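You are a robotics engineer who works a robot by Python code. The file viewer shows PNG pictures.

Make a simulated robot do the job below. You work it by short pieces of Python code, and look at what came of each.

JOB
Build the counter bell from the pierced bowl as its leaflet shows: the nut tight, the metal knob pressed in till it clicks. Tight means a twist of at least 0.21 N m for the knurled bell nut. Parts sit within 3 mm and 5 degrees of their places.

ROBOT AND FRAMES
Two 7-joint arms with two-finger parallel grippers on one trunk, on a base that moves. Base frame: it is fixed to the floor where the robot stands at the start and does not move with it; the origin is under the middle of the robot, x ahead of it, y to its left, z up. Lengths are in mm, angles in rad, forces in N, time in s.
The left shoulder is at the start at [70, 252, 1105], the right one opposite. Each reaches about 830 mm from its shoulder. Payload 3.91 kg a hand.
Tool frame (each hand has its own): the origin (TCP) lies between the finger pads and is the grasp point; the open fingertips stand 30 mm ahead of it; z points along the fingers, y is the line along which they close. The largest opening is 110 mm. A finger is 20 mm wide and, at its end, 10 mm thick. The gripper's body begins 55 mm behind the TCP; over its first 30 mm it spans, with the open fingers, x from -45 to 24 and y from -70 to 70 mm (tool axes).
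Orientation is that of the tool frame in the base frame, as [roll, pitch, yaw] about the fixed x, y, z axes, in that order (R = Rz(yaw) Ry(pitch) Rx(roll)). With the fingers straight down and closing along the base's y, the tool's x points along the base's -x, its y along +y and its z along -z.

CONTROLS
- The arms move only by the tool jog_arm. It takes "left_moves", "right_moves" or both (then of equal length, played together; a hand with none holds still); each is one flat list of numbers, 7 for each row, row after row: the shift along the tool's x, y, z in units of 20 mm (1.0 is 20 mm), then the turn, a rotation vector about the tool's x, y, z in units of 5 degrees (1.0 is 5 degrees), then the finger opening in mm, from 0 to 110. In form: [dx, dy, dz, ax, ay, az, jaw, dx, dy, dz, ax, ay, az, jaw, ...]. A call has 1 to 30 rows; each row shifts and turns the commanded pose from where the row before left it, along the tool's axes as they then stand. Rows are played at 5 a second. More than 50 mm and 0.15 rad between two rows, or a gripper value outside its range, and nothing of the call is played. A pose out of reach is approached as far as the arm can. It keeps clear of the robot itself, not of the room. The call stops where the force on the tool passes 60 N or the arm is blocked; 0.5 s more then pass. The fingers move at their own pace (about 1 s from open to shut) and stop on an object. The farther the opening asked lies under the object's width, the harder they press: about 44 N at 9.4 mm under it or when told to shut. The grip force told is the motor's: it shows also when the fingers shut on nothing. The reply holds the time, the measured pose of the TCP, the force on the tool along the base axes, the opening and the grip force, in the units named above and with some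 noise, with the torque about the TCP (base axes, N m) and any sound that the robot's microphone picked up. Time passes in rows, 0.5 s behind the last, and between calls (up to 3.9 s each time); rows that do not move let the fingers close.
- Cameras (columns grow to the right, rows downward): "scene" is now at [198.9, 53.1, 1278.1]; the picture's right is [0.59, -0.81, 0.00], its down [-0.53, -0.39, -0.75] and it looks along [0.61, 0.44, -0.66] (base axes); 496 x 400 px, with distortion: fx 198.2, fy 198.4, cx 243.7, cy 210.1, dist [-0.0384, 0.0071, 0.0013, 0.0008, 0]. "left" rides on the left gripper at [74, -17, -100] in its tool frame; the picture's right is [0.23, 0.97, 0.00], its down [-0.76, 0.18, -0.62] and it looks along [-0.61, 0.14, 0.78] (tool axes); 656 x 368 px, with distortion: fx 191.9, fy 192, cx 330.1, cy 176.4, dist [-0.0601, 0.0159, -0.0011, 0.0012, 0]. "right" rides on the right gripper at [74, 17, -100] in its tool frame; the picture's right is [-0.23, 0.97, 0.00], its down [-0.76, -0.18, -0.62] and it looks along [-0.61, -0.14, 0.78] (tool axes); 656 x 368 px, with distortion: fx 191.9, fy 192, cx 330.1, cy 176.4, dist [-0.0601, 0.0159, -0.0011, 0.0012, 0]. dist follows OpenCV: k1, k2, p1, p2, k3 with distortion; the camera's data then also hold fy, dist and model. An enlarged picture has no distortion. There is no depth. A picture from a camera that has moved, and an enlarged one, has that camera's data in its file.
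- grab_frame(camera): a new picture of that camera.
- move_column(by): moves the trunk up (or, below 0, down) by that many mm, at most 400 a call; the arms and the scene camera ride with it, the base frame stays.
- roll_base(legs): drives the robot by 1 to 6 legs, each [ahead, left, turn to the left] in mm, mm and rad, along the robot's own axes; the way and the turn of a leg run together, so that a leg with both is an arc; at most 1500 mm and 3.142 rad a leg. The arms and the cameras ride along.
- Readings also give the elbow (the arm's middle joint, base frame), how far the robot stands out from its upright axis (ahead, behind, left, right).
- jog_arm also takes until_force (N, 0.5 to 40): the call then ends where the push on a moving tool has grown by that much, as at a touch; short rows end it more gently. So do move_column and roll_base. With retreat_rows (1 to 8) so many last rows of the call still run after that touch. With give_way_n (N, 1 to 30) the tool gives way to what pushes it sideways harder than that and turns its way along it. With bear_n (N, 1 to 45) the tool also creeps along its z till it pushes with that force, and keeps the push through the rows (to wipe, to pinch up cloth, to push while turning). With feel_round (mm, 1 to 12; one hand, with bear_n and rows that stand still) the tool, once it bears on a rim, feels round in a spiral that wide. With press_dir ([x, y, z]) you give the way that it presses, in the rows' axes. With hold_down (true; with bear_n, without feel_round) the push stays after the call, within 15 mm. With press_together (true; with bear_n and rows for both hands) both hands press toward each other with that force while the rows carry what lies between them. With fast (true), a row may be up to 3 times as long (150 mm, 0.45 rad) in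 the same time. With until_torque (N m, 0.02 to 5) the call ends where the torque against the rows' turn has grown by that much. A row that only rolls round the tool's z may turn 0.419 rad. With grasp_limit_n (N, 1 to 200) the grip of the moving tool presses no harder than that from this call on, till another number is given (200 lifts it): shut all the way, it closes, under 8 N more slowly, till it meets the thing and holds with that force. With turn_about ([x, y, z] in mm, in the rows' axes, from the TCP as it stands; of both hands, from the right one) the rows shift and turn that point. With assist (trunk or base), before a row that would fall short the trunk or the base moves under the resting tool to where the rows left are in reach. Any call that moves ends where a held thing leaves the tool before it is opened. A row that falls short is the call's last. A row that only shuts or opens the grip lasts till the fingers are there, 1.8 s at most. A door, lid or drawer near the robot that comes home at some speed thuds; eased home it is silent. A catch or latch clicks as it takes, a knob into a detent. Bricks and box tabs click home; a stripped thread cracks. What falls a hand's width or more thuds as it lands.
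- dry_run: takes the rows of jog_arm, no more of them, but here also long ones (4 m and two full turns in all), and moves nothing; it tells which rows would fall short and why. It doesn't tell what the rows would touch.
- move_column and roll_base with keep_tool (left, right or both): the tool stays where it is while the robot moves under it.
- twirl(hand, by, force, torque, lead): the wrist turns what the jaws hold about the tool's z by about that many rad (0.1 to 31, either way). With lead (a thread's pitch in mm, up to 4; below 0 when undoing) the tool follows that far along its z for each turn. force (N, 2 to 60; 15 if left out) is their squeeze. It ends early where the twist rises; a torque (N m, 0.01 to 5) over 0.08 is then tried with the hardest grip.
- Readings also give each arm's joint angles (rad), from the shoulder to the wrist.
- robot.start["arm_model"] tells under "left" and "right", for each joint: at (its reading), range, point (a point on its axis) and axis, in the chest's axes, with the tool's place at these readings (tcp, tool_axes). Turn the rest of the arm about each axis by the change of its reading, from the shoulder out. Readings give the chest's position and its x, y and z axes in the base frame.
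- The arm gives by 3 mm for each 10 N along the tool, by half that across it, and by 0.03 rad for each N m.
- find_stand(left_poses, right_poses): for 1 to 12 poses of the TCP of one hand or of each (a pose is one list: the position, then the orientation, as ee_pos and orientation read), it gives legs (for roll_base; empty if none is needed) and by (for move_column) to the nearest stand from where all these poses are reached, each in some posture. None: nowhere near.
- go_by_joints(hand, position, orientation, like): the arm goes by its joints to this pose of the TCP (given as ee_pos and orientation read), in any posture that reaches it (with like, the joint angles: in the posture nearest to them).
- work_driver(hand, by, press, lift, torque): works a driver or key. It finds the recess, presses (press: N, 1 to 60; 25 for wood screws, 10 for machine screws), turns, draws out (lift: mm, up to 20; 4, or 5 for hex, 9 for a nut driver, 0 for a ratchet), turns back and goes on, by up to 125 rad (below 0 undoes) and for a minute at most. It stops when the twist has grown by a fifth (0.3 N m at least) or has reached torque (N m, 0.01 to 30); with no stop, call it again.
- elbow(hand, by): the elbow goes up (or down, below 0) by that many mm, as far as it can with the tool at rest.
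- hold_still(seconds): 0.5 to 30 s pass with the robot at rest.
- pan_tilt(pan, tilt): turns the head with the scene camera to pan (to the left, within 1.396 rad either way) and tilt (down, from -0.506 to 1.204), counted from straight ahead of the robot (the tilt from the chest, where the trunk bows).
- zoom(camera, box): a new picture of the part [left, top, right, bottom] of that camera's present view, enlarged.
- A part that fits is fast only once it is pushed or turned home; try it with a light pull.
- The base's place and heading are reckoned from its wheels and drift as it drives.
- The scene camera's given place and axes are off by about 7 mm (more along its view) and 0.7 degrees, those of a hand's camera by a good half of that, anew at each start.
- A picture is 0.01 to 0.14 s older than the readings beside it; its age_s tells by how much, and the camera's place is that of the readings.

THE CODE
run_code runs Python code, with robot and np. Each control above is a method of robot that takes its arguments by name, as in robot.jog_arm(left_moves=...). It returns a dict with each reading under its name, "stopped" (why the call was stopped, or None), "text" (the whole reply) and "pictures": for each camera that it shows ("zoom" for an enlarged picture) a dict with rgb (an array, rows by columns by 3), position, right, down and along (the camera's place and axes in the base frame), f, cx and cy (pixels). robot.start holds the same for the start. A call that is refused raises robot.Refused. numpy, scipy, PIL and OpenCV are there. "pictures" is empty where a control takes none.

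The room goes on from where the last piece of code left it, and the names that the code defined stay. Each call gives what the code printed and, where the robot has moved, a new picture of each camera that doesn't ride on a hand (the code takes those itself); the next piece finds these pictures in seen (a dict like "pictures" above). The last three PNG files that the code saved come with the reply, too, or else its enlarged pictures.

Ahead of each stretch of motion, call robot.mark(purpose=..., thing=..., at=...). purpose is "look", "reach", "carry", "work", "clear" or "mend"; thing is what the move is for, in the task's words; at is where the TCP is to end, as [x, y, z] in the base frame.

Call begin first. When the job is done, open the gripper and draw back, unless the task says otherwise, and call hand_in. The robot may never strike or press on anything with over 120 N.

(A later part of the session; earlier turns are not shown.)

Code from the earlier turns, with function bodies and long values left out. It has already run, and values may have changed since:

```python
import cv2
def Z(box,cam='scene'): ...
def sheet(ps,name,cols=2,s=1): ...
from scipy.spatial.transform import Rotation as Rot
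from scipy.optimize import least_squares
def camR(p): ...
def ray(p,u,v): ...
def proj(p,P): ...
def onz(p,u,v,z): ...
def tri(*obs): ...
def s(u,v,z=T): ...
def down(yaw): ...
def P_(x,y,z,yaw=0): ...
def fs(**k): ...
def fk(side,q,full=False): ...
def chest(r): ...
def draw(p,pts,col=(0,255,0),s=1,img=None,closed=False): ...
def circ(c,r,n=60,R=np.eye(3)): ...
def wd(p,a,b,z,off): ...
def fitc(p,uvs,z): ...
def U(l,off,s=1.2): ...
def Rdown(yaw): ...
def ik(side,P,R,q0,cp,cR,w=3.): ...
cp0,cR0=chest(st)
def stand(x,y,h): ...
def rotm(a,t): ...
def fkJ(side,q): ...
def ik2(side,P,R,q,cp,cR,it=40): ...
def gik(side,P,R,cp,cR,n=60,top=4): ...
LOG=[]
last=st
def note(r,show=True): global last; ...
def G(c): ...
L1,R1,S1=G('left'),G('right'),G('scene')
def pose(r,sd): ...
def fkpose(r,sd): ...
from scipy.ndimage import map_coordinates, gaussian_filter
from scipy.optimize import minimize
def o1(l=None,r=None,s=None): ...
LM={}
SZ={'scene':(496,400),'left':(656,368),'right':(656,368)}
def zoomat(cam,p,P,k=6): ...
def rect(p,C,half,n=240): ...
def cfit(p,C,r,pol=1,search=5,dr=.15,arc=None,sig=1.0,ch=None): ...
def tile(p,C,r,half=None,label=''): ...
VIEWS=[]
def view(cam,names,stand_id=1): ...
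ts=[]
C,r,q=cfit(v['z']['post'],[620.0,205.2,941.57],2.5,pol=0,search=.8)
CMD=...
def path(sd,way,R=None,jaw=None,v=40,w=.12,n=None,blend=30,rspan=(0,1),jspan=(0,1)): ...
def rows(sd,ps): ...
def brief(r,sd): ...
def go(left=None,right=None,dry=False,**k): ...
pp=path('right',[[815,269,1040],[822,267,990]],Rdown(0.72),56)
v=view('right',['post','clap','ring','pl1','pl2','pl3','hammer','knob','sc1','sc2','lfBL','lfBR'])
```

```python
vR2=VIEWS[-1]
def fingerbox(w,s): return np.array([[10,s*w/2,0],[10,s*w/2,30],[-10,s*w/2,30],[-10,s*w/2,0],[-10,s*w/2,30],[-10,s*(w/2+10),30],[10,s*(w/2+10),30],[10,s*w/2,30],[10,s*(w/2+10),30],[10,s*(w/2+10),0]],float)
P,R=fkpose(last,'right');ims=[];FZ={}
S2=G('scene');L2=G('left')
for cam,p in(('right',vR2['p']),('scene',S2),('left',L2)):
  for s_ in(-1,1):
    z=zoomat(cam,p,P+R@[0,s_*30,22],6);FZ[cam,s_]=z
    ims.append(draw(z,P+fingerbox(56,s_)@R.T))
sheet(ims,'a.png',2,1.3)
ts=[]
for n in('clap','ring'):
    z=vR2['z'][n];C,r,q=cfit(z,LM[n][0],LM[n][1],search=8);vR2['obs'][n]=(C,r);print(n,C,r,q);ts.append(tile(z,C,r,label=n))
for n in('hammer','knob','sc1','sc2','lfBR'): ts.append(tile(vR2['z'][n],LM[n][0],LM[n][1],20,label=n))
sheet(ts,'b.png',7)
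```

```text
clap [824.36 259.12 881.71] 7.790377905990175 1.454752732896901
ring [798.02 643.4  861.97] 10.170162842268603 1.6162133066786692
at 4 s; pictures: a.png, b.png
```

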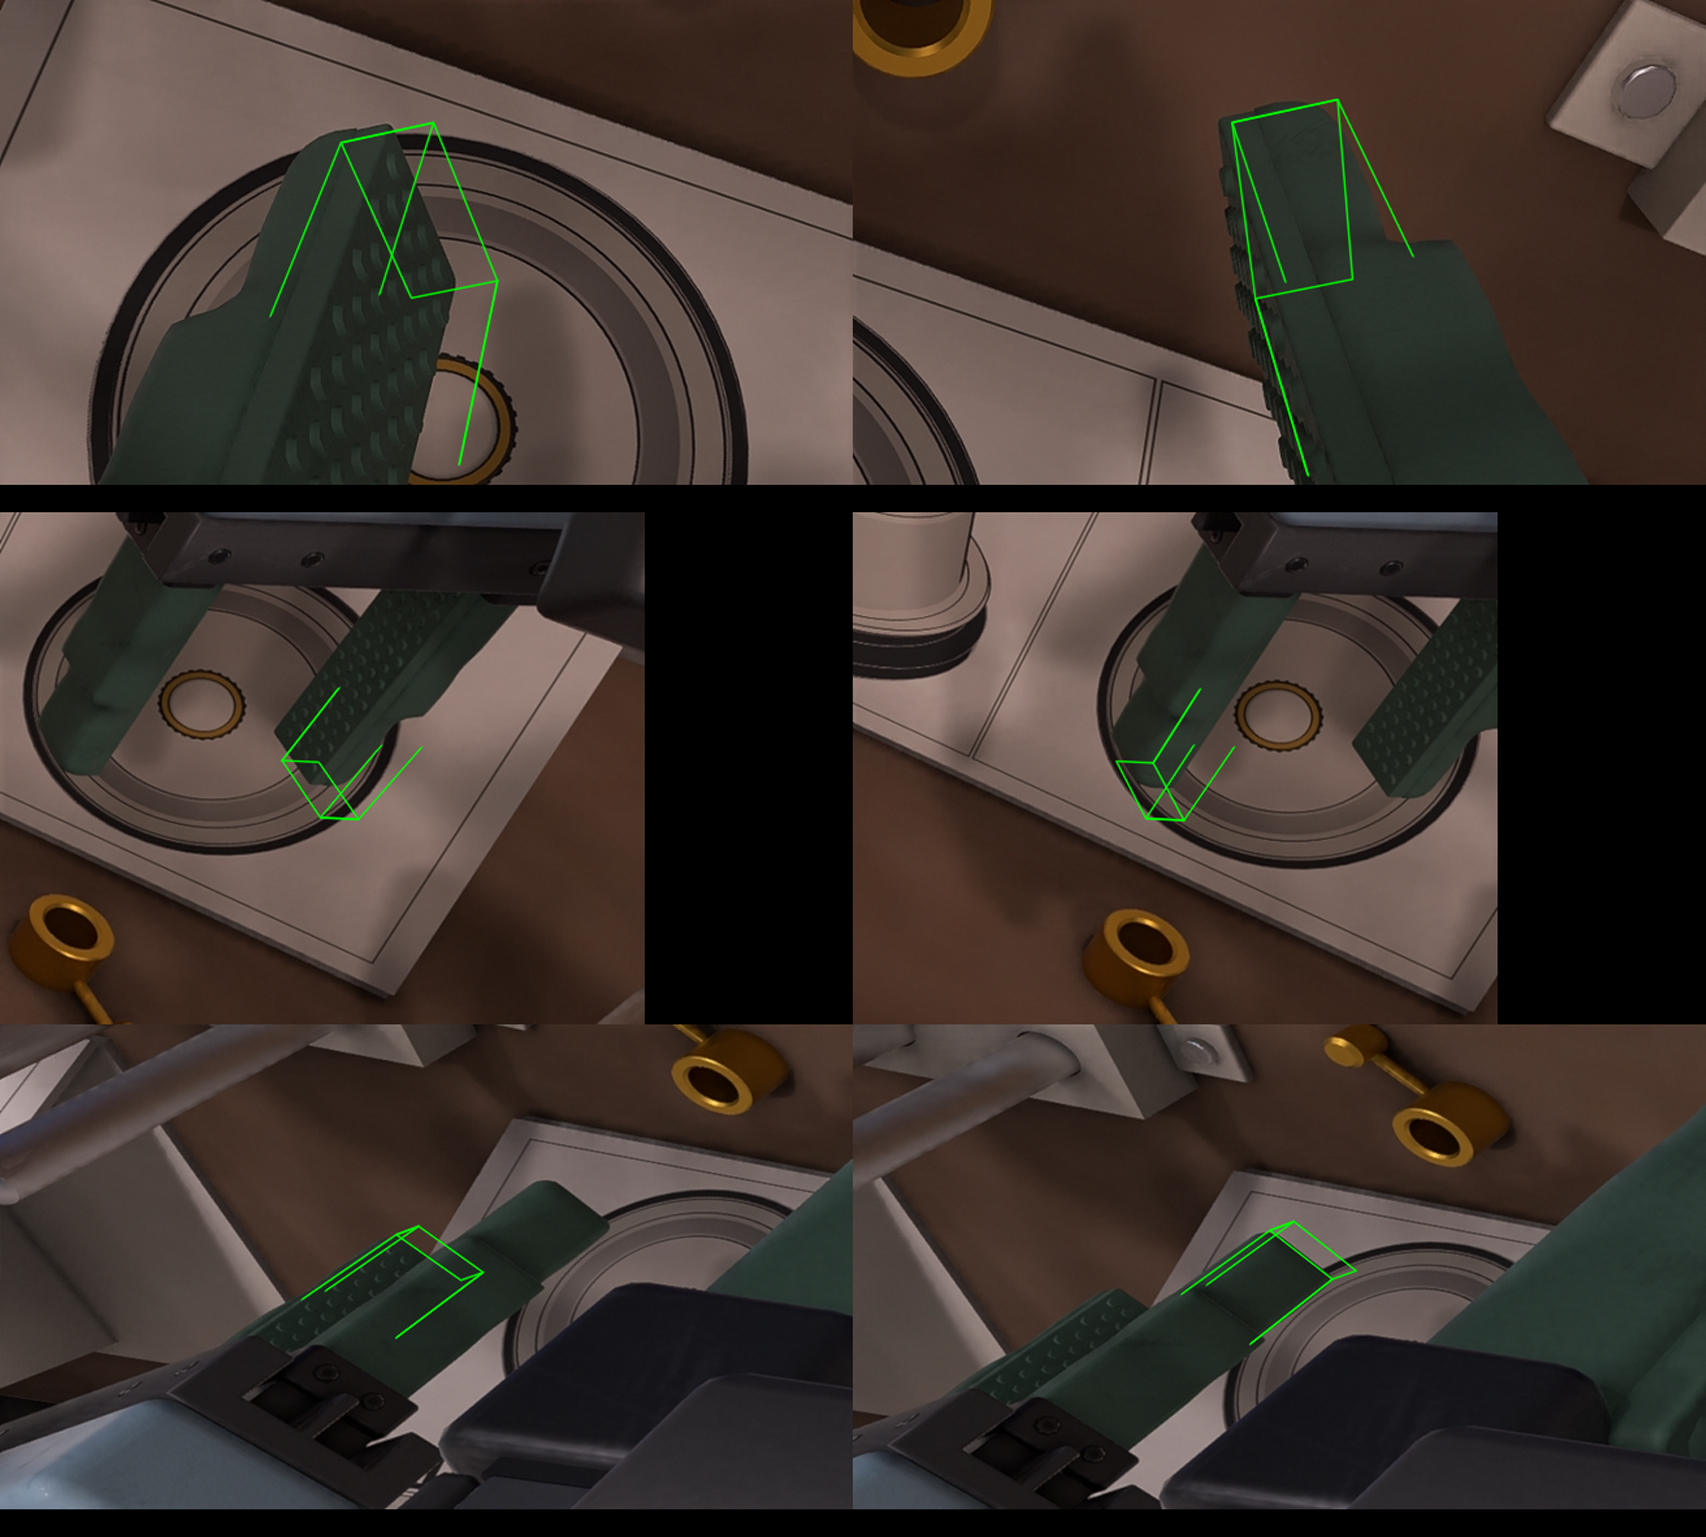

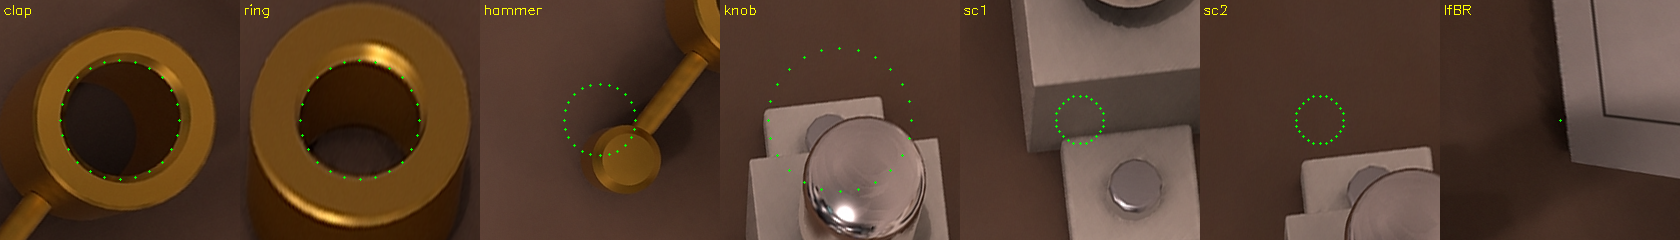

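```python
Pl,Rl=fkpose(last,'left');ims=[]
for cam,p in(('left',L2),('scene',S2)):
  for s_ in(-1,1):
    z=zoomat(cam,p,Pl+Rl@[0,s_*57,22],6);FZ['L',cam,s_]=z
    ims.append(z['rgb'])
sheet(ims,'a.png',2,1.3)
BZ={};ims=[]
for cam,l in(('left',[(338,448),(492,472),(821,513),(932,524)]),('right',[(360,503),(464,491),(779,450),(930,426)])):
    for i,(u,v_) in enumerate(l):
        u=int(u/2);v_=int(v_/2);z=Z([u-54,v_-30,u+55,v_+31],cam);BZ[cam,i]=z
        ims.append(np.clip(z['rgb'][84:284,228:428].astype(float)*2.5,0,255).astype(np.uint8))
sheet(ims,'b.png',4,2)
print(z['rgb'].shape)
```

```text
(373, 656, 3)
at 4 s; pictures: a.png, b.png
```

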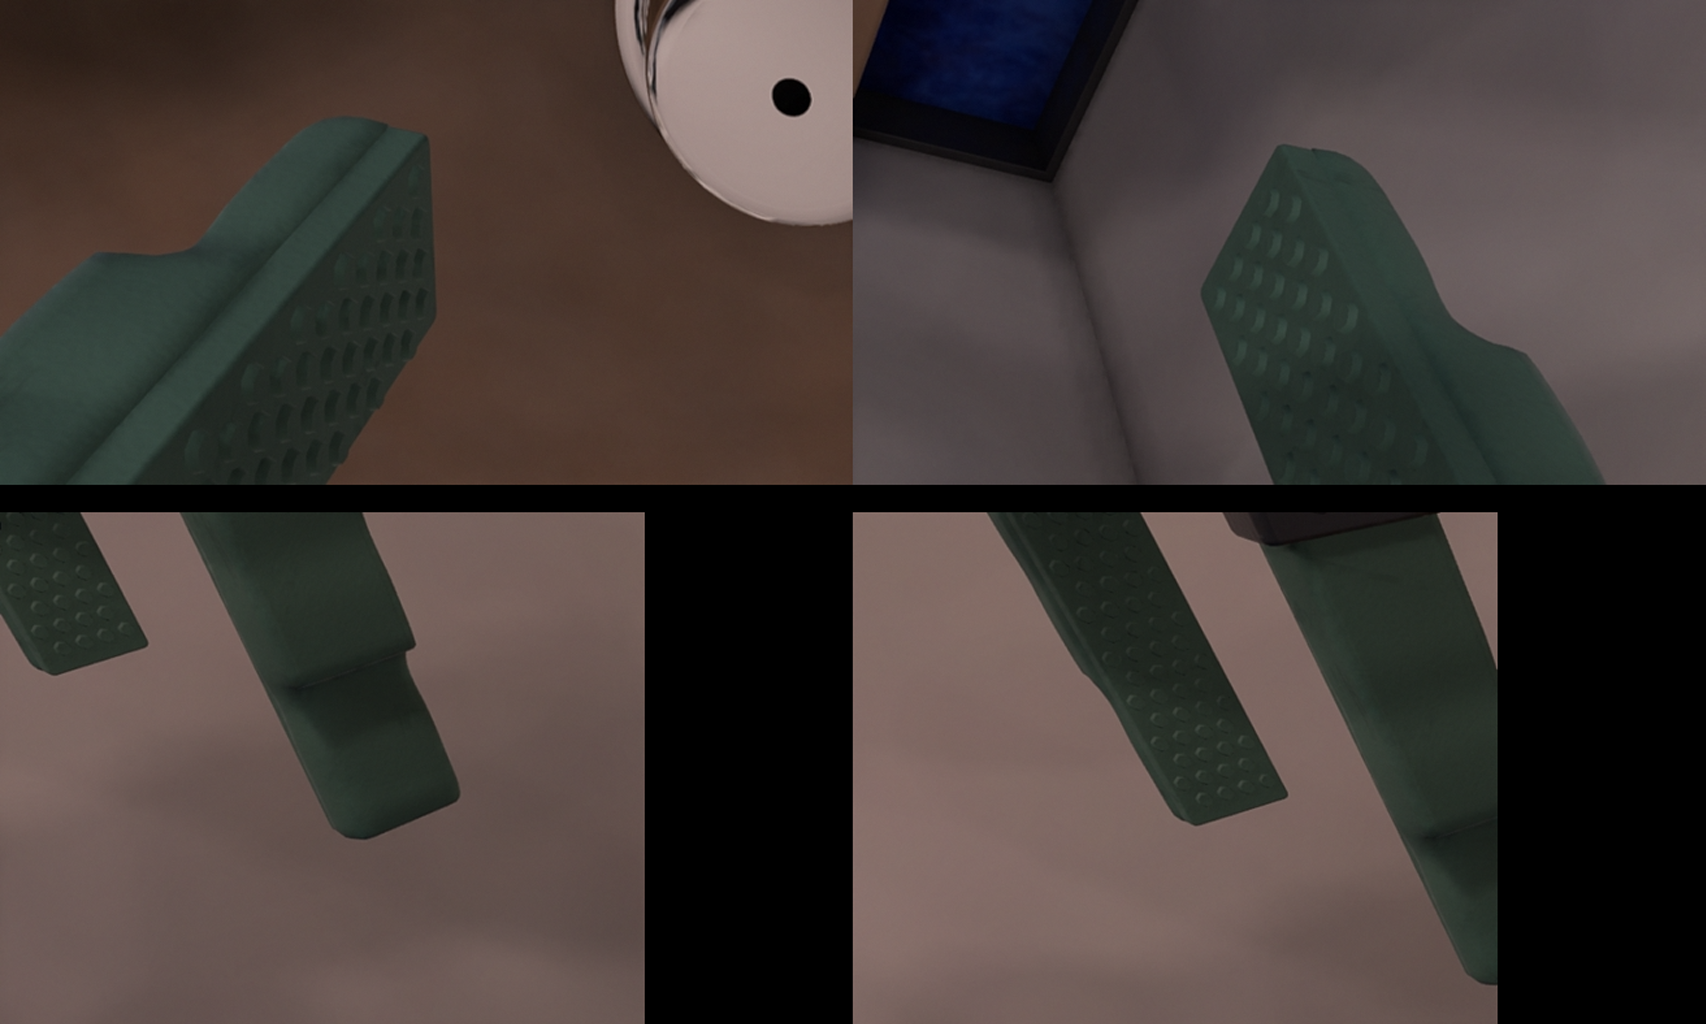

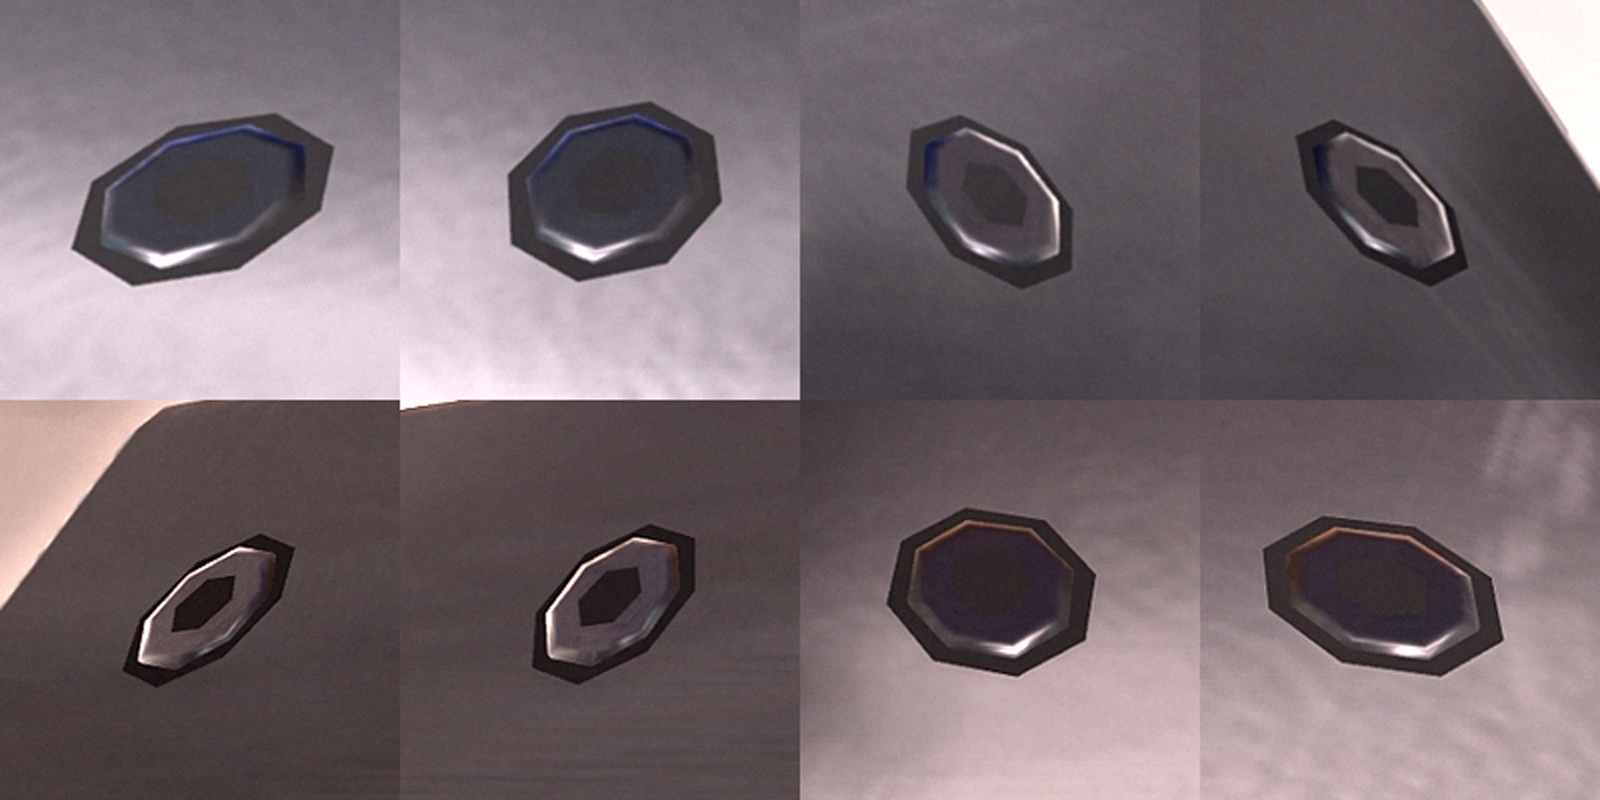

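```python
def nrm(p,u,v):
    o,d=ray(p,u,v);q=d@camR(p);return q/np.linalg.norm(q)
def nrmP(p,P):
    q=(np.array(P)-p['position'])@camR(p);return q/np.linalg.norm(q)
def mountR(sg):
    al=np.array([-.6073,sg*.1414,.7818]);al/=np.linalg.norm(al);ri=np.cross(al,[0,0,1.]);ri/=np.linalg.norm(ri)
    return np.array([ri,np.cross(al,ri),al]).T
MT={'left':(np.array([73.7,-17.1,-100.3]),mountR(1)),'right':(np.array([73.7,17.1,-100.3]),mountR(-1))}
print(MT['left'][1].T)
POSE={};OBS=[]
CH=[np.array([302.3,215.4,1114.2]),Rot.from_euler('z',0.1527).as_matrix()@cR0]
def addpose(key,sd,r,p=None):
    f,fr=fk(sd,r[sd+'_joint angles']);F=CH[0]+CH[1]@f;u,s,vt=np.linalg.svd(CH[1]@fr);FR=u@vt;P,R=pose(r,sd)
    Pc=P if p is None else p['position']-FR@MT[sd][0]
    POSE[key]=(.5*F+.25*P+.25*Pc,FR);print(key,'fk',F,'ee',P,'cam',Pc)
addpose('L1','left',LOG[0],L1);addpose('R1','right',LOG[0],R1);addpose('R2','right',LOG[1],vR2['p'])
POSE['S1']=((S1['position']+S2['position'])/2,camR(S1))
def ob(key,d,t,sig=.0008): OBS.append((key,d,t,sig))
for v,k in zip(VIEWS,('L1','R1','S1','R2')):
    for n,(C,r) in v['obs'].items(): ob(k,nrmP(v['z'][n],C),n)
def tl(p,u,v,ox=0,oy=0,s=1.3): return nrm(p,(u-ox+.5)/s-.5,(v-oy+.5)/s-.5)
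# finger corners: ('f',pose,sx,sy,width)
ob('R2',tl(FZ['right',-1],391,122),('f','R2',1,-1,56),.002);ob('R2',tl(FZ['right',-1],457,278),('f','R2',-1,-1,56),.002);ob('R2',tl(FZ['right',1],1217,118,853),('f','R2',1,1,56),.002)
ob('S1',tl(FZ['scene',-1],274,731,0,512),('f','R2',-1,-1,56),.0015);ob('S1',tl(FZ['scene',-1],312,787,0,512),('f','R2',1,-1,56),.0015)
ob('L1',tl(FZ['L','left',-1],430,135),('f','L1',1,-1,110),.002);ob('L1',tl(FZ['L','left',-1],437,316),('f','L1',-1,-1,110),.002)
ob('L1',tl(FZ['L','left',1],1280,142,853),('f','L1',1,1,110),.002);ob('L1',tl(FZ['L','left',1],1199,293,853),('f','L1',-1,1,110),.002)
ob('S1',tl(FZ['L','scene',1],1195,827,853,512),('f','L1',1,1,110),.0015);ob('S1',tl(FZ['L','scene',1],1290,796,853,512),('f','L1',-1,1,110),.0015)
ob('L1',tl(FZ['left',-1],580,1200,0,1024),('t','R2',(0,36.5,29.7)),.002)
for cam,k,oy,l in(('left','L1',0,[(205,199),(615,192),(990,202),(1382,202)]),('right','R2',400,[(209,609),(614,603),(991,592),(1382,595)])):
    for i,(u,v_) in enumerate(l): ob(k,nrm(BZ[cam,i],(u-400*i)/2+228,(v_-oy)/2+84),('b',k,i),.001)
def tp(n,u,v,i,half=20): return LM[n][0]+np.array([u-240*i-119.5,119.5-v,0])*2*half/239
ob('R2',nrmP(vR2['p'],tp('hammer',630,158,2)),'hammer',.001);ob('R2',nrmP(vR2['p'],tp('sc1',1136,184,4)),'sc1',.001);ob('R2',nrmP(vR2['p'],tp('lfBR',1571,161,6)),'lfBR',.001);ob('R2',nrmP(vR2['p'],tp('knob',866,172,3)),'knob',.003)
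for n,(l,r_,s_) in dict(hammer=((289,293),(607,984),(934,697)),sc1=(None,(742,954),(783,625)),lfBR=((263,326),(573,1048),(1020,680)),lfBL=((557,383),(931,990),(660,513)),knob=(None,(779,961),(765,596)),lfTR=((118,566),None,(1232,360))).items():
    if l:ob('L1',nrm(L1,l[0]/2-.25,l[1]/2-.25),n,.004)
    if r_:ob('R1',nrm(R1,r_[0]/2-.25,(r_[1]-736)/2-.25),n,.004)
    if s_:ob('S1',nrm(S1,s_[0]/2.5-.3,s_[1]/2.5-.3),n,.004)
PSIG={};SOL={};EXTRA=[]
def rv(v):
    t=np.linalg.norm(v);return np.eye(3) if t<1e-12 else rotm(v,t)
def BA(show=True):
    ks=list(POSE);ns=sorted({o[2] for o in OBS if isinstance(o[2],str)})
    x0=np.r_[np.zeros(12),[22,56,35,-62,0,10,30],np.zeros(6*len(ks)),np.concatenate([LM[n][0] for n in ns])];i0=19;i1=i0+6*len(ks)
    def unpack(x):
        M={s:(MT[s][0]+x[6*i:6*i+3],rv(x[6*i+3:6*i+6]/1000)@MT[s][1]) for i,s in enumerate(('left','right'))}
        T={k:(POSE[k][0]+x[i0+6*i:i0+6*i+3],rv(x[i0+6*i+3:i0+6*i+6]/1000)@POSE[k][1]) for i,k in enumerate(ks)}
        C={}
        for k,(P,R) in T.items():
            if k[0]=='S':C[k]=(P,R)
            else: m=M['left' if k[0]=='L' else 'right'];C[k]=(P+R@m[0],R@m[1])
        return M,T,C,{n:x[i1+3*i:i1+3*i+3] for i,n in enumerate(ns)}
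    sg=np.r_[[3,3,3,6,6,6]*2,[3,5,5,8,.4,.3,.3],np.concatenate([PSIG.get(k,[7,7,7,12,12,12] if k[0]=='S' else [.5,.5,.5,1.2,1.2,1.2]) for k in ks]),[100]*(3*len(ns))]
    def f(x):
        M,T,C,Lm=unpack(x);g=x[12:19];res=[]
        for k,d,t,s in OBS:
            if isinstance(t,str):X=Lm[t]
            else:
                if t[0]=='f':q=[t[2]*g[5],t[3]*(t[4]/2+g[4]),g[6]]
                elif t[0]=='b':q=[g[0],[-g[1],-g[2],g[2],g[1]][t[2]],g[3]]
                else:q=t[2]
                X=T[t[1]][0]+T[t[1]][1]@np.array(q)
            q=(X-C[k][0])@C[k][1];res.append((q/np.linalg.norm(q)-d)/s)
        return np.r_[np.concatenate(res),(x-x0)/sg,[e(Lm,T) for e in EXTRA]]
    s=least_squares(f,x0,loss='soft_l1',f_scale=2);M,T,C,Lm=unpack(s.x);sd=np.sqrt(np.diag(np.linalg.inv(s.jac.T@s.jac)))
    SOL.update(M=M,T=T,C=C,L=Lm,g=s.x[12:19])
    for n in ns:LM[n][0]=Lm[n].copy()
    if show:
        print('cost',round(s.cost,1),'mounts',s.x[:6],s.x[6:12],'+-',sd[:12],'geom',s.x[12:19])
        for i,k in enumerate(ks):print(' ',k,s.x[i0+6*i:i0+6*i+6],T[k][0])
        for i,n in enumerate(ns):print(' ',n,Lm[n],'+-',sd[i1+3*i:i1+3*i+3])
        for i,o in enumerate(OBS):
            e=np.linalg.norm(s.fun[3*i:3*i+3])
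            if e>2.5:print('  outlier',i,o[0],o[2],round(e,1))
BA()
```

```text
[[ 0.23  0.97 -0.  ]
 [-0.76  0.18 -0.62]
 [-0.61  0.14  0.78]]
L1 fk [ 477.47  620.56 1184.17] ee [ 476.5  619.5 1183.7] cam [ 477.51  622.42 1183.71]
R1 fk [ 715.53  295.92 1158.29] ee [ 715.7  296.6 1156.9] cam [ 715.57  294.99 1158.5 ]
R2 fk [821.34 266.88 989.93] ee [820.8 266.5 990.2] cam [821.36 266.87 991.  ]
cost 24.8 mounts [-0.38  4.42  5.25  1.27 -2.53  2.01] [-3.11  1.42  1.93 -3.98  2.35 -3.15] +- [0.47 0.2  0.71 0.97 2.34 1.23 0.45 0.29 0.73 1.25 2.45 1.53] geom [ 22.98  46.14  25.3  -64.3    0.67   9.73  29.9 ]
  L1 [ 0.13 -0.08  0.08 -0.66 -0.23 -0.01] [ 477.37  620.68 1184.02]
  R1 [-0.24  0.1  -0.05  0.38  0.38 -0.08] [ 715.34  295.95 1157.94]
  R2 [ 0.14  0.01 -0.04  0.04 -0.21  0.2 ] [821.35 266.79 990.23]
  S1 [-7.47 -5.25  2.47  3.08  4.77 -3.66] [ 430.38  284.9  1280.47]
  bowl [573.38 586.74 893.61] +- [0.78 0.62 1.12]
  clap [828.61 264.3  867.96] +- [0.75 0.54 1.19]
  hammer [807.73 235.92 860.33] +- [0.98 0.62 3.01]
  knob [785.35 411.1  882.31] +- [1.12 1.79 2.51]
  lfBL [839.94 598.28 852.45] +- [3.16 2.33 3.86]
  lfBR [888.72 179.59 854.55] +- [2.77 1.4  4.72]
  lfTR [1052.43  190.88 1119.39] +- [11.76  4.45  4.47]
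  pl1 [766.88 151.01 861.22] +- [0.99 0.88 1.58]
  pl2 [776.28  71.5  861.17] +- [1.13 1.27 1.78]
  pl3 [785.82  -8.73 860.51] +- [1.39 2.25 2.43]
  post [622.79 203.89 925.45] +- [0.67 0.6  1.18]
  ring [796.66 652.83 856.  ] +- [0.91 0.77 1.19]
  sc1 [789.16 382.56 853.56] +- [0.85 1.73 2.83]
  outlier 58 L1 lfTR 3.0
at 4 s; pictures: none, as the robot has not moved
```

```python
def cor(p,k):
    q=dict(p);P,R=SOL['C'][k];q['position']=P;q['right'],q['down'],q['along']=R.T;return q
def side(p,C,half=25,zr=None,n=500):
    """picture warped to the upright plane through the axis C that faces the camera"""
    d=np.array(C[:2])-p['position'][:2];d/=np.linalg.norm(d);e=np.array([d[1],-d[0]])
    g=np.linspace(-half,half,n);X,Y=np.meshgrid(g,-g)
    uv=proj(p,np.stack([C[0]+e[0]*X.ravel(),C[1]+e[1]*X.ravel(),C[2]+Y.ravel()],1)).astype(np.float32)
    return cv2.remap(p['rgb'],uv[:,0].reshape(n,n),uv[:,1].reshape(n,n),cv2.INTER_CUBIC)
def over(p,cs,crop=None,out=560,gain=1.5):
    pts=np.concatenate([circ(c[:3],c[3]) for c in cs]);uv=proj(p,pts);m=(uv.min(0)+uv.max(0))/2;h=crop or np.ptp(uv,axis=0).max()*.65
    s=out/(2*h);A=np.array([[s,0,out/2-s*m[0]],[0,s,out/2-s*m[1]]])
    im=cv2.warpAffine(p['rgb'],A,(out,out),flags=cv2.INTER_CUBIC);im=(255*(im/255.)**(1/gain)).astype(np.uint8)
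    for c in cs:
        for u in proj(p,circ(c[:3],c[3],48))*s+A[:,2]: cv2.circle(im,(int(round(u[0])),int(round(u[1]))),1,(0,255,0),-1)
    return im
c=LM['clap'][0];p_=LM['post'][0];b=LM['bowl'][0];ims=[]
for v,k in((VIEWS[0],'L1'),(VIEWS[2],'S1'),(VIEWS[3],'R2')): ims.append(over(cor(v['z']['clap'],k),[(c[0],c[1],868,12.5),(c[0],c[1],848,12.5)]))
for v,k in((VIEWS[0],'L1'),(VIEWS[2],'S1'),(VIEWS[1],'R1')): ims.append(over(cor(v['z']['post'],k),[(p_[0],p_[1],925.5,5),(p_[0],p_[1],908,7),(p_[0],p_[1],860,7)],gain=2))
sheet(ims,'a.png',3)
zs=zoomat('scene',S1,[623,204,860],3.5);zl=zoomat('left',L1,[623,204,860],3.5);zb=zoomat('scene',S1,b-[0,0,20],5)
sheet([over(cor(zs,'S1'),[(p_[0],p_[1],860,58),(p_[0],p_[1],848,62)],gain=2),over(cor(zl,'L1'),[(p_[0],p_[1],860,58),(p_[0],p_[1],848,62)],gain=2),over(cor(zb,'S1'),[(b[0],b[1],893.6,38),(b[0],b[1],850,57)])],'b.png',3)
```

```text
at 4 s; pictures: a.png, b.png
```

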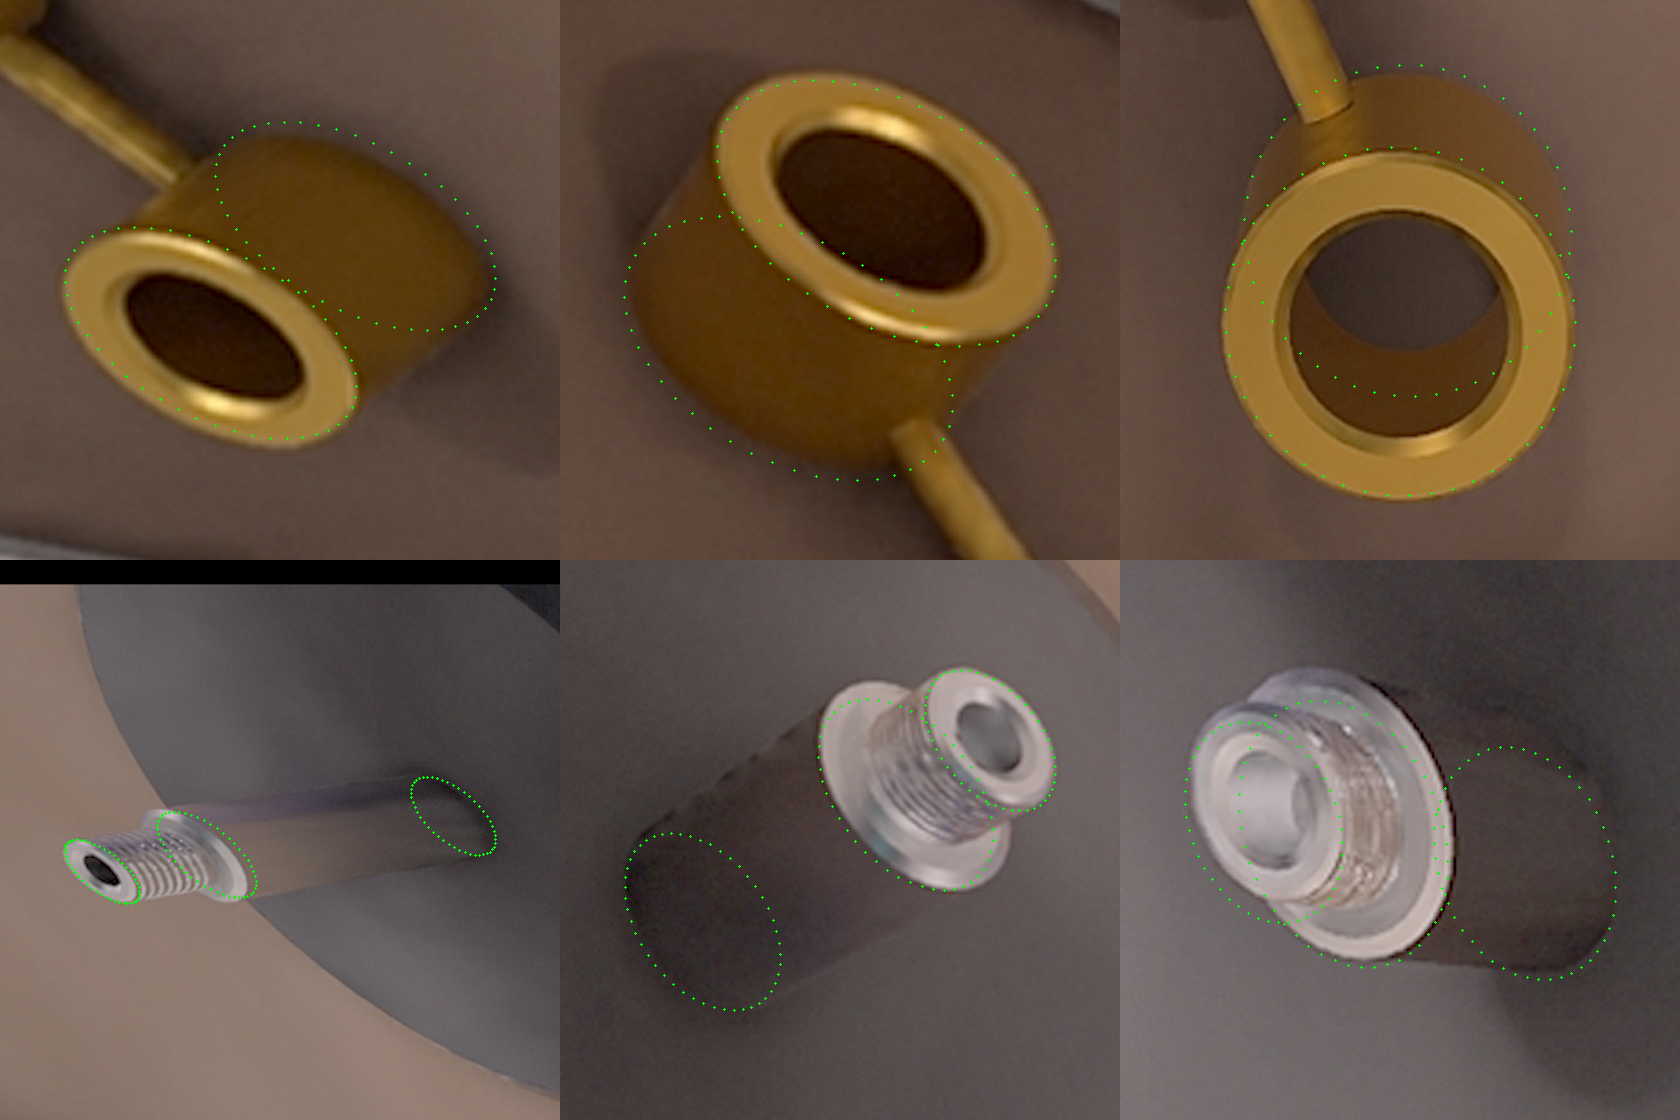

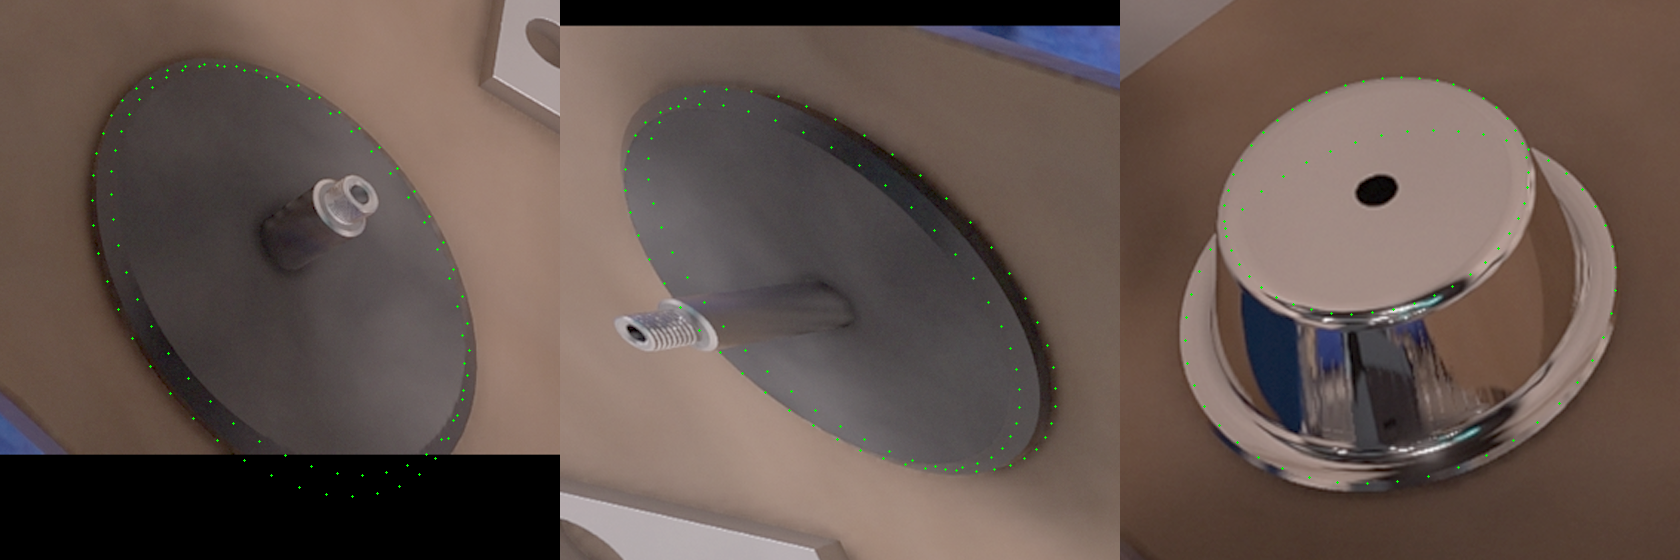

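```python
robot.mark(purpose='reach',thing='clapper',at=[829.2,264.5,884])
go(right=path('right',[[829.2,264.5,925],[829.2,264.5,884]],v=28))
v=view('right',['clap','hammer','knob','sc1','ring']);vR3=v
addpose('R3','right',last,v['p'])
def campose(k):
    P,R=POSE[k];m=SOL['M']['left' if k[0]=='L' else 'right'];SOL['C'][k]=(P+R@m[0],R@m[1]);SOL['T'][k]=(P,R)
campose('R3')
z=cor(v['z']['clap'],'R3');C,r,q=cfit(z,LM['clap'][0],7.7,search=3);print(C,r,q)
sheet([v['p'],over(z,[(*C,r),(c[0],c[1],849,12.5)],out=368)],'a.png',2,1.4)
```

```text
right t 5.8 stop: None 
  ee [828.6 264.3 883. ] cmd [829.2 264.5 884. ] fk [829.89 264.77 882.55] rot err mrad [-0.03  3.96 -0.41] 
  F [-0.1, 0.2, -0.5] T [0.02, 0.04, -0.03] jaw 55.7 0.1 q [2.068, 0.176, -1.646, 1.22, -1.555, 1.496, -2.663] elbow [691.1, -7.3, 1095.3] chest [302.2, 215.3, 1113.9] [-369.0, 145.0]
  > right joints allow a turn about the tool's z of: [5.585, -0.349]
R3 fk [829.97 264.86 882.85] ee [828.6 264.3 883. ] cam [831.53 264.08 884.18]
[829.13 264.33 867.96] 7.8853412764210375 1.4839258807756857
at 6 s; pictures: scene, a.png
```

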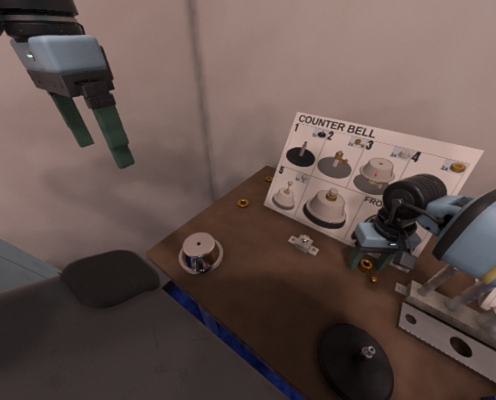

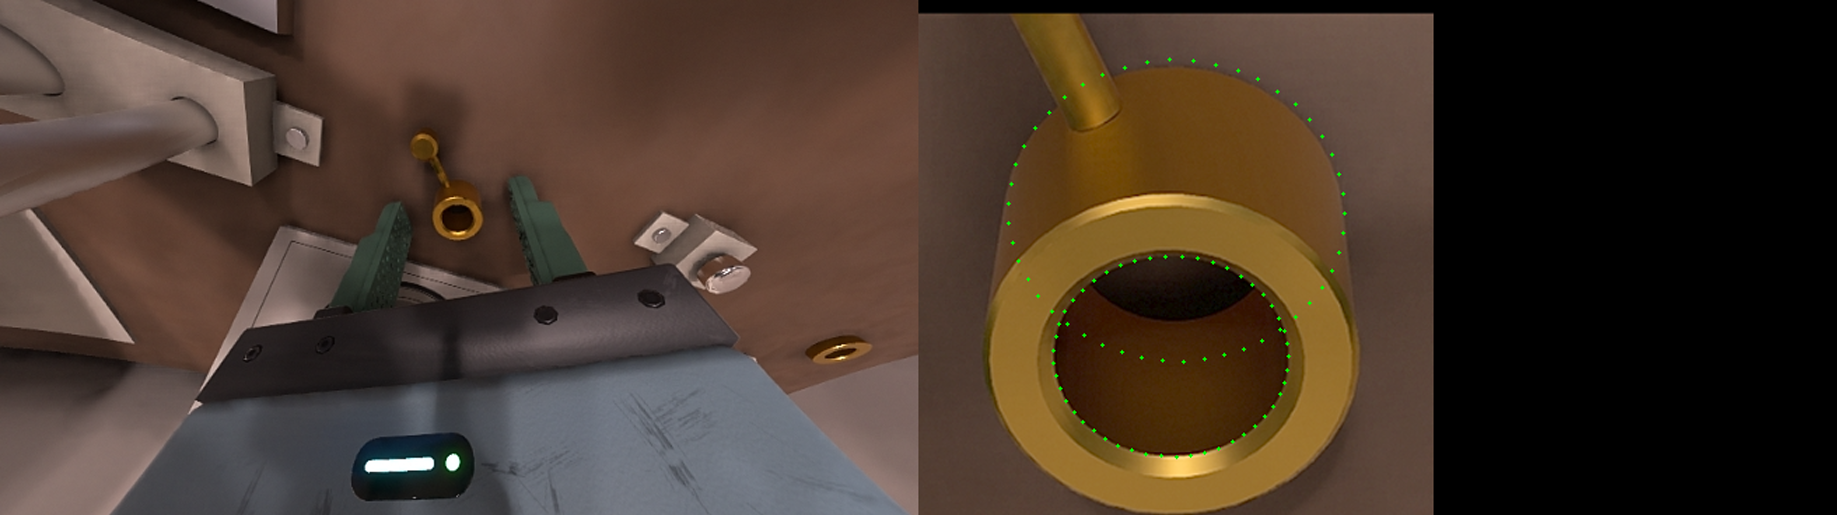

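```python
ob('R3',nrmP(z,C),'clap',.0015)
def hold(sd,n,jaw=None): return [(CMD[sd][0],CMD[sd][1],CMD[sd][2] if jaw is None else jaw)]*n
go(right=hold('right',1,15))
vg=view('right',['clap']);addpose('R3g','right',last,vg['p']);campose('R3g')
z=cor(vg['z']['clap'],'R3g');C,r,q=cfit(z,LM['clap'][0],7.7,search=3);print(C,r,q)
if 20<last['right_grip_width']<27:
    robot.mark(purpose='carry',thing='clapper',at=[623,204,896])
    go(right=path('right',[[829.2,264.5,975],[623.3,204.2,986]],v=38,blend=45))
    v=view('right',['post']);vR4=v;addpose('R4','right',last,v['p']);campose('R4')
    P,R=POSE['R4'];v['z']['held']=zoomat('right',cor(v['p'],'R4'),P+R@[0,0,25],6);v['z']['post']=zoomat('right',cor(v['p'],'R4'),LM['post'][0]-[0,0,12],6)
    vl=zoomat('left',cor(L1,'L1'),LM['post'][0]+[0,0,10],6)
    sheet([v['p'],v['z']['held'],v['z']['post'],vl],'a.png',2,1.3)
```

```text
right t 6.6 stop: None 
  ee [828.5 264.2 882.8] cmd [829.2 264.5 884. ] fk [830.09 264.54 882.49] rot err mrad [2.61 0.96 0.59] 
  F [0.1, -0.5, 0.1] T [-0.01, 0.04, -0.01] jaw 23.6 36.6 q [2.068, 0.18, -1.646, 1.227, -1.559, 1.491, -2.66] elbow [689.7, -8.5, 1094.2] chest [302.2, 215.3, 1113.9] [-369.0, 145.0]
  > left_mean force: [0.17, -0.02, -0.27]
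  > right_mean force: [-0.46, -0.09, 0.31]
  > right joints allow a turn about the tool's z of: [5.585, -0.349]
R3g fk [830.18 264.56 882.79] ee [828.5 264.2 882.8] cam [831.03 264.23 883.62]
[829.37 263.7  867.96] 7.900923847955964 1.351989867452372
right t 9.0 stop: None 
  ee [622.5 202.3 986.8] cmd [623.3 204.2 986. ] fk [623.12 202.7  985.21] rot err mrad [ 1.76 -1.11 -2.41] 
  F [-0.3, 0.2, -1.1] T [0.05, 0.03, -0.01] jaw 23.6 36.6 q [2.269, 0.449, -1.524, 2.136, -1.363, 1.587, -2.012] elbow [678.0, -99.6, 1165.8] chest [300.9, 214.7, 1114.4] [-369.0, 145.0]
  > right joints allow a turn about the tool's z of: [5.236, -1.047]
R4 fk [624.43 203.37 984.76] ee [622.5 202.3 986.8] cam [624.37 203.51 986.58]
at 9 s; pictures: scene, a.png
```

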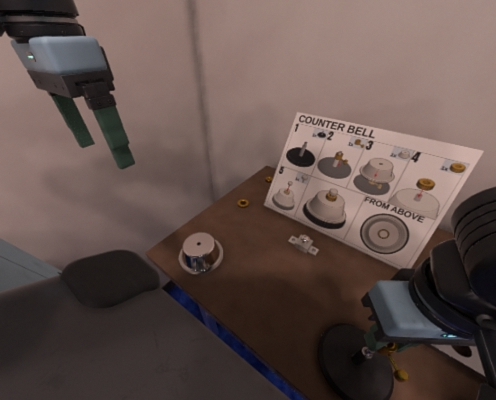

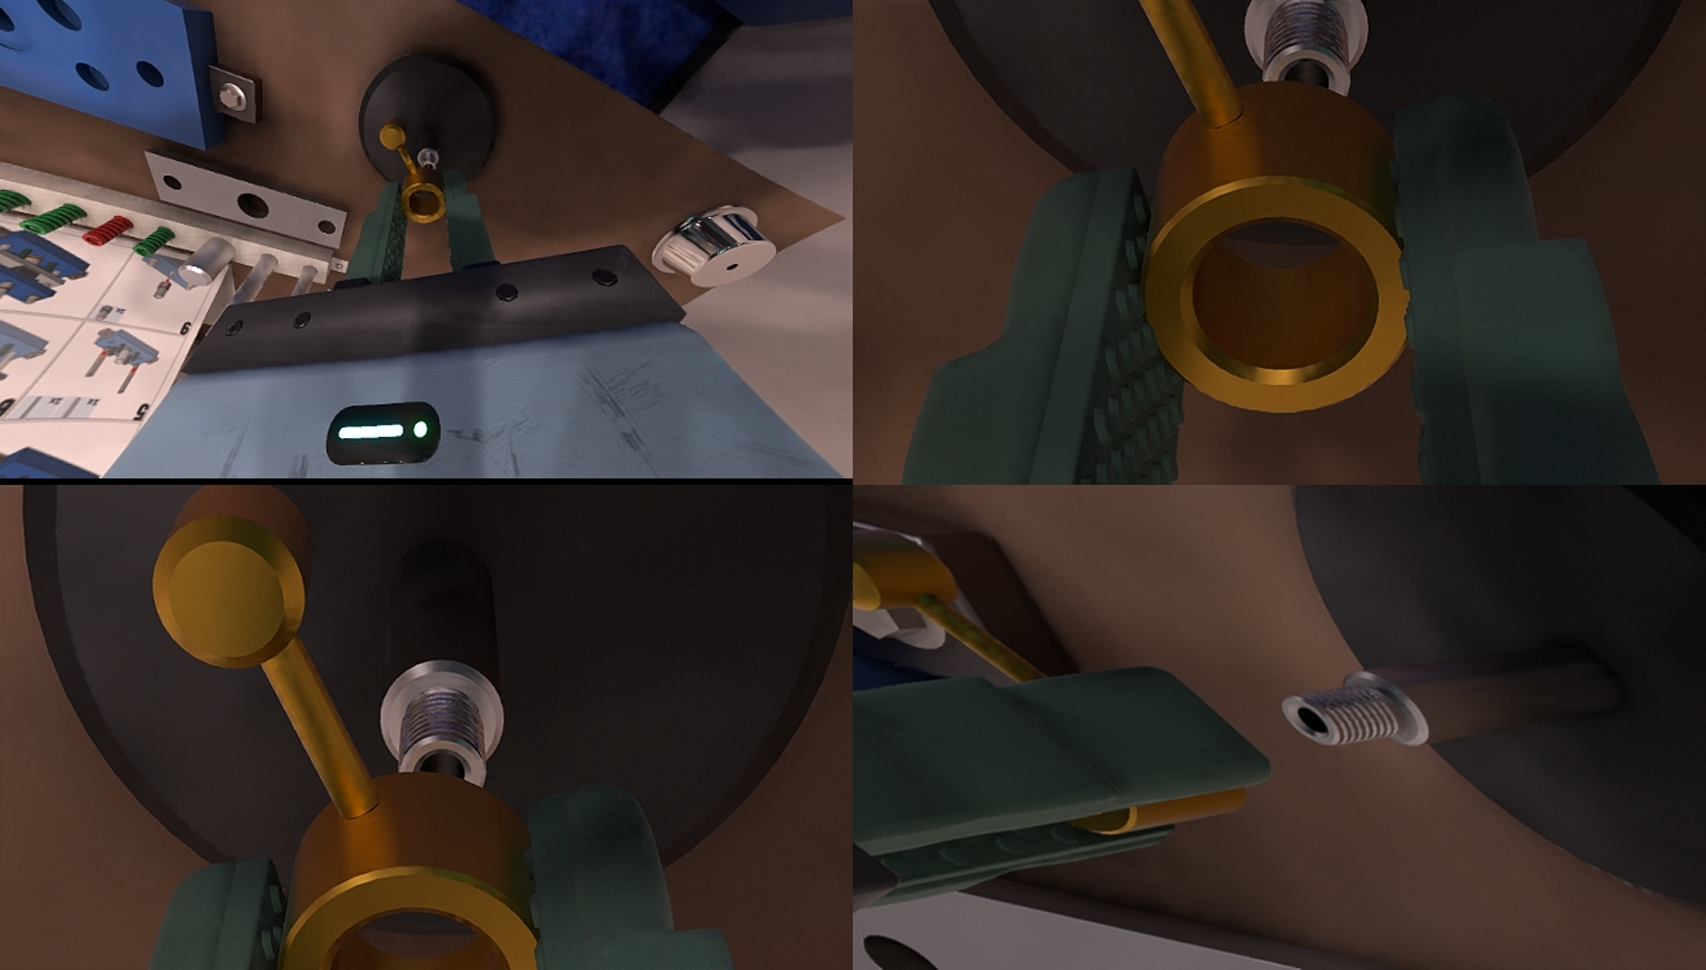

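```python
def addpose(key,sd,r,p=None):
    F,FR=fkpose(r,sd);u,s,vt=np.linalg.svd(FR);FR=u@vt;P,R=pose(r,sd)
    Pc=P if p is None else p['position']-FR@MT[sd][0]
    POSE[key]=(.6*F+.2*P+.2*Pc,FR);print(key,'fk',F,'ee',P,'cam',Pc,'tilt mrad',FR[:2,2]*1000)
addpose('L1','left',LOG[0],L1);addpose('R1','right',LOG[0],R1)
for k,v in(('R2',vR2),('R3',vR3),('R3g',vg),('R4',vR4)):addpose(k,'right',LOG[v['log']],v['p'])
campose('R4');campose('R3g')
LM['pl1'][1]=LM['pl3'][1]=9.5;LM['pl3'][1]=8.4;LM['pl2'][1]=16.5;LM['bowl'][1]=5.25;LM['post'][1]=2.4
LM['sh']=[LM['post'][0]-[0,0,16.5],7.3]
def measure(v,k,names,add=True,search=3,sig=.001):
    ts=[]
    for n in names:
        z=zoomat(v['cam'],cor(v['p'],k),LM[n][0]) if n not in v['z'] else v['z'][n]
        if z is None:continue
        v['z'][n]=z;z=cor(z,k);C,r,q=cfit(z,LM[n][0],LM[n][1],pol=-1 if n in('sh','ptop') else 1,search=search,dr=.1)
        print(k,n,C,C-LM[n][0],round(r,2),round(q,2));ts.append(tile(z,C,r,label=k+' '+n))
        if add:ob(k,nrmP(z,C),n,sig)
    return ts
ts=measure(vR4,'R4',['pl1','pl2','pl3','bowl','sh'])
for v,k in((VIEWS[0],'L1'),(VIEWS[2],'S1'),(VIEWS[1],'R1')):
    v['z']['sh']=v['z']['post'];ts+=measure(v,k,['sh'],search=2)
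OBS[:]=[o for o in OBS if not(o[0]=='R1' and o[2]=='post')]
z=cor(VIEWS[1]['z']['post'],'R1');C,r,q=cfit(z,LM['post'][0],3.1,pol=1,search=1);print(C,r);ts.append(tile(z,C,r));ob('R1',nrmP(z,C),'post',.001)
z=cor(vR4['z']['post'],'R4');C,r,q=cfit(z,LM['post'][0],2.4,search=2,arc=.72+np.pi+np.linspace(-1.5,1.5,40));print(C,r);ts.append(tile(z,C,r))
P,R=POSE['R4'];dz=POSE['R3g'][0][2]-867.96
z=cor(vR4['z']['held'],'R4');C,r,q=cfit(z,P-[0,0,dz],7.9,search=2);print('held',C,r,R.T@(C-P));ts.append(tile(z,C,r))
C,r,q=cfit(z,P-[0,0,dz],12.5,pol=-1,search=2);print('held',C,r,R.T@(C-P));ts.append(tile(z,C,r))
sheet(ts,'a.png',6)
```

```text
L1 fk [ 477.6   620.7  1183.65] ee [ 476.5  619.5 1183.7] cam [ 477.47  622.38 1183.67] tilt mrad [-0.48  0.24]
R1 fk [ 715.65  296.04 1157.79] ee [ 715.7  296.6 1156.9] cam [ 715.54  294.95 1158.47] tilt mrad [ 0.91 -0.89]
R2 fk [821.25 266.91 989.69] ee [820.8 266.5 990.2] cam [821.37 266.86 991.  ] tilt mrad [-3.24 -2.4 ]
R3 fk [829.89 264.77 882.55] ee [828.6 264.3 883. ] cam [831.54 264.08 884.18] tilt mrad [-5.09 -2.37]
R3g fk [830.09 264.54 882.49] ee [828.5 264.2 882.8] cam [831.03 264.23 883.63] tilt mrad [-0.09  0.92]
R4 fk [623.12 202.7  985.21] ee [622.5 202.3 986.8] cam [624.45 203.53 986.64] tilt mrad [1.25 1.48]
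R4 pl1 [766.03 149.56 861.22] [-0.85 -1.45  0.  ] 9.91 1.84
R4 pl2 [775.16  69.84 861.17] [-1.11 -1.67  0.  ] 16.53 1.97
R4 pl3 [784.83 -10.44 860.51] [-0.99 -1.71  0.  ] 8.43 2.24
R4 bowl [573.44 587.78 893.61] [0.06 1.04 0.  ] 5.41 2.32
R4 sh [621.78 204.41 908.95] [-1.    0.52  0.  ] 7.65 1.54
L1 sh [623.34 202.47 908.95] [ 0.56 -1.42  0.  ] 7.68 1.12
S1 sh [623.69 203.66 908.95] [ 0.91 -0.23  0.  ] 7.71 1.61
R1 sh [621.68 203.94 908.95] [-1.11  0.05  0.  ] 7.71 1.67
[622.26 204.62 925.45] 3.1514291264201657
[620.76 203.84 925.45] 2.3348054990199323
held [622.55 202.12 970.99] 7.930557235924844 [ 1.   -0.05 14.82]
held [622.73 202.31 970.99] 12.622184303088261 [ 0.73 -0.02 14.82]
at 9 s; pictures: a.png
```

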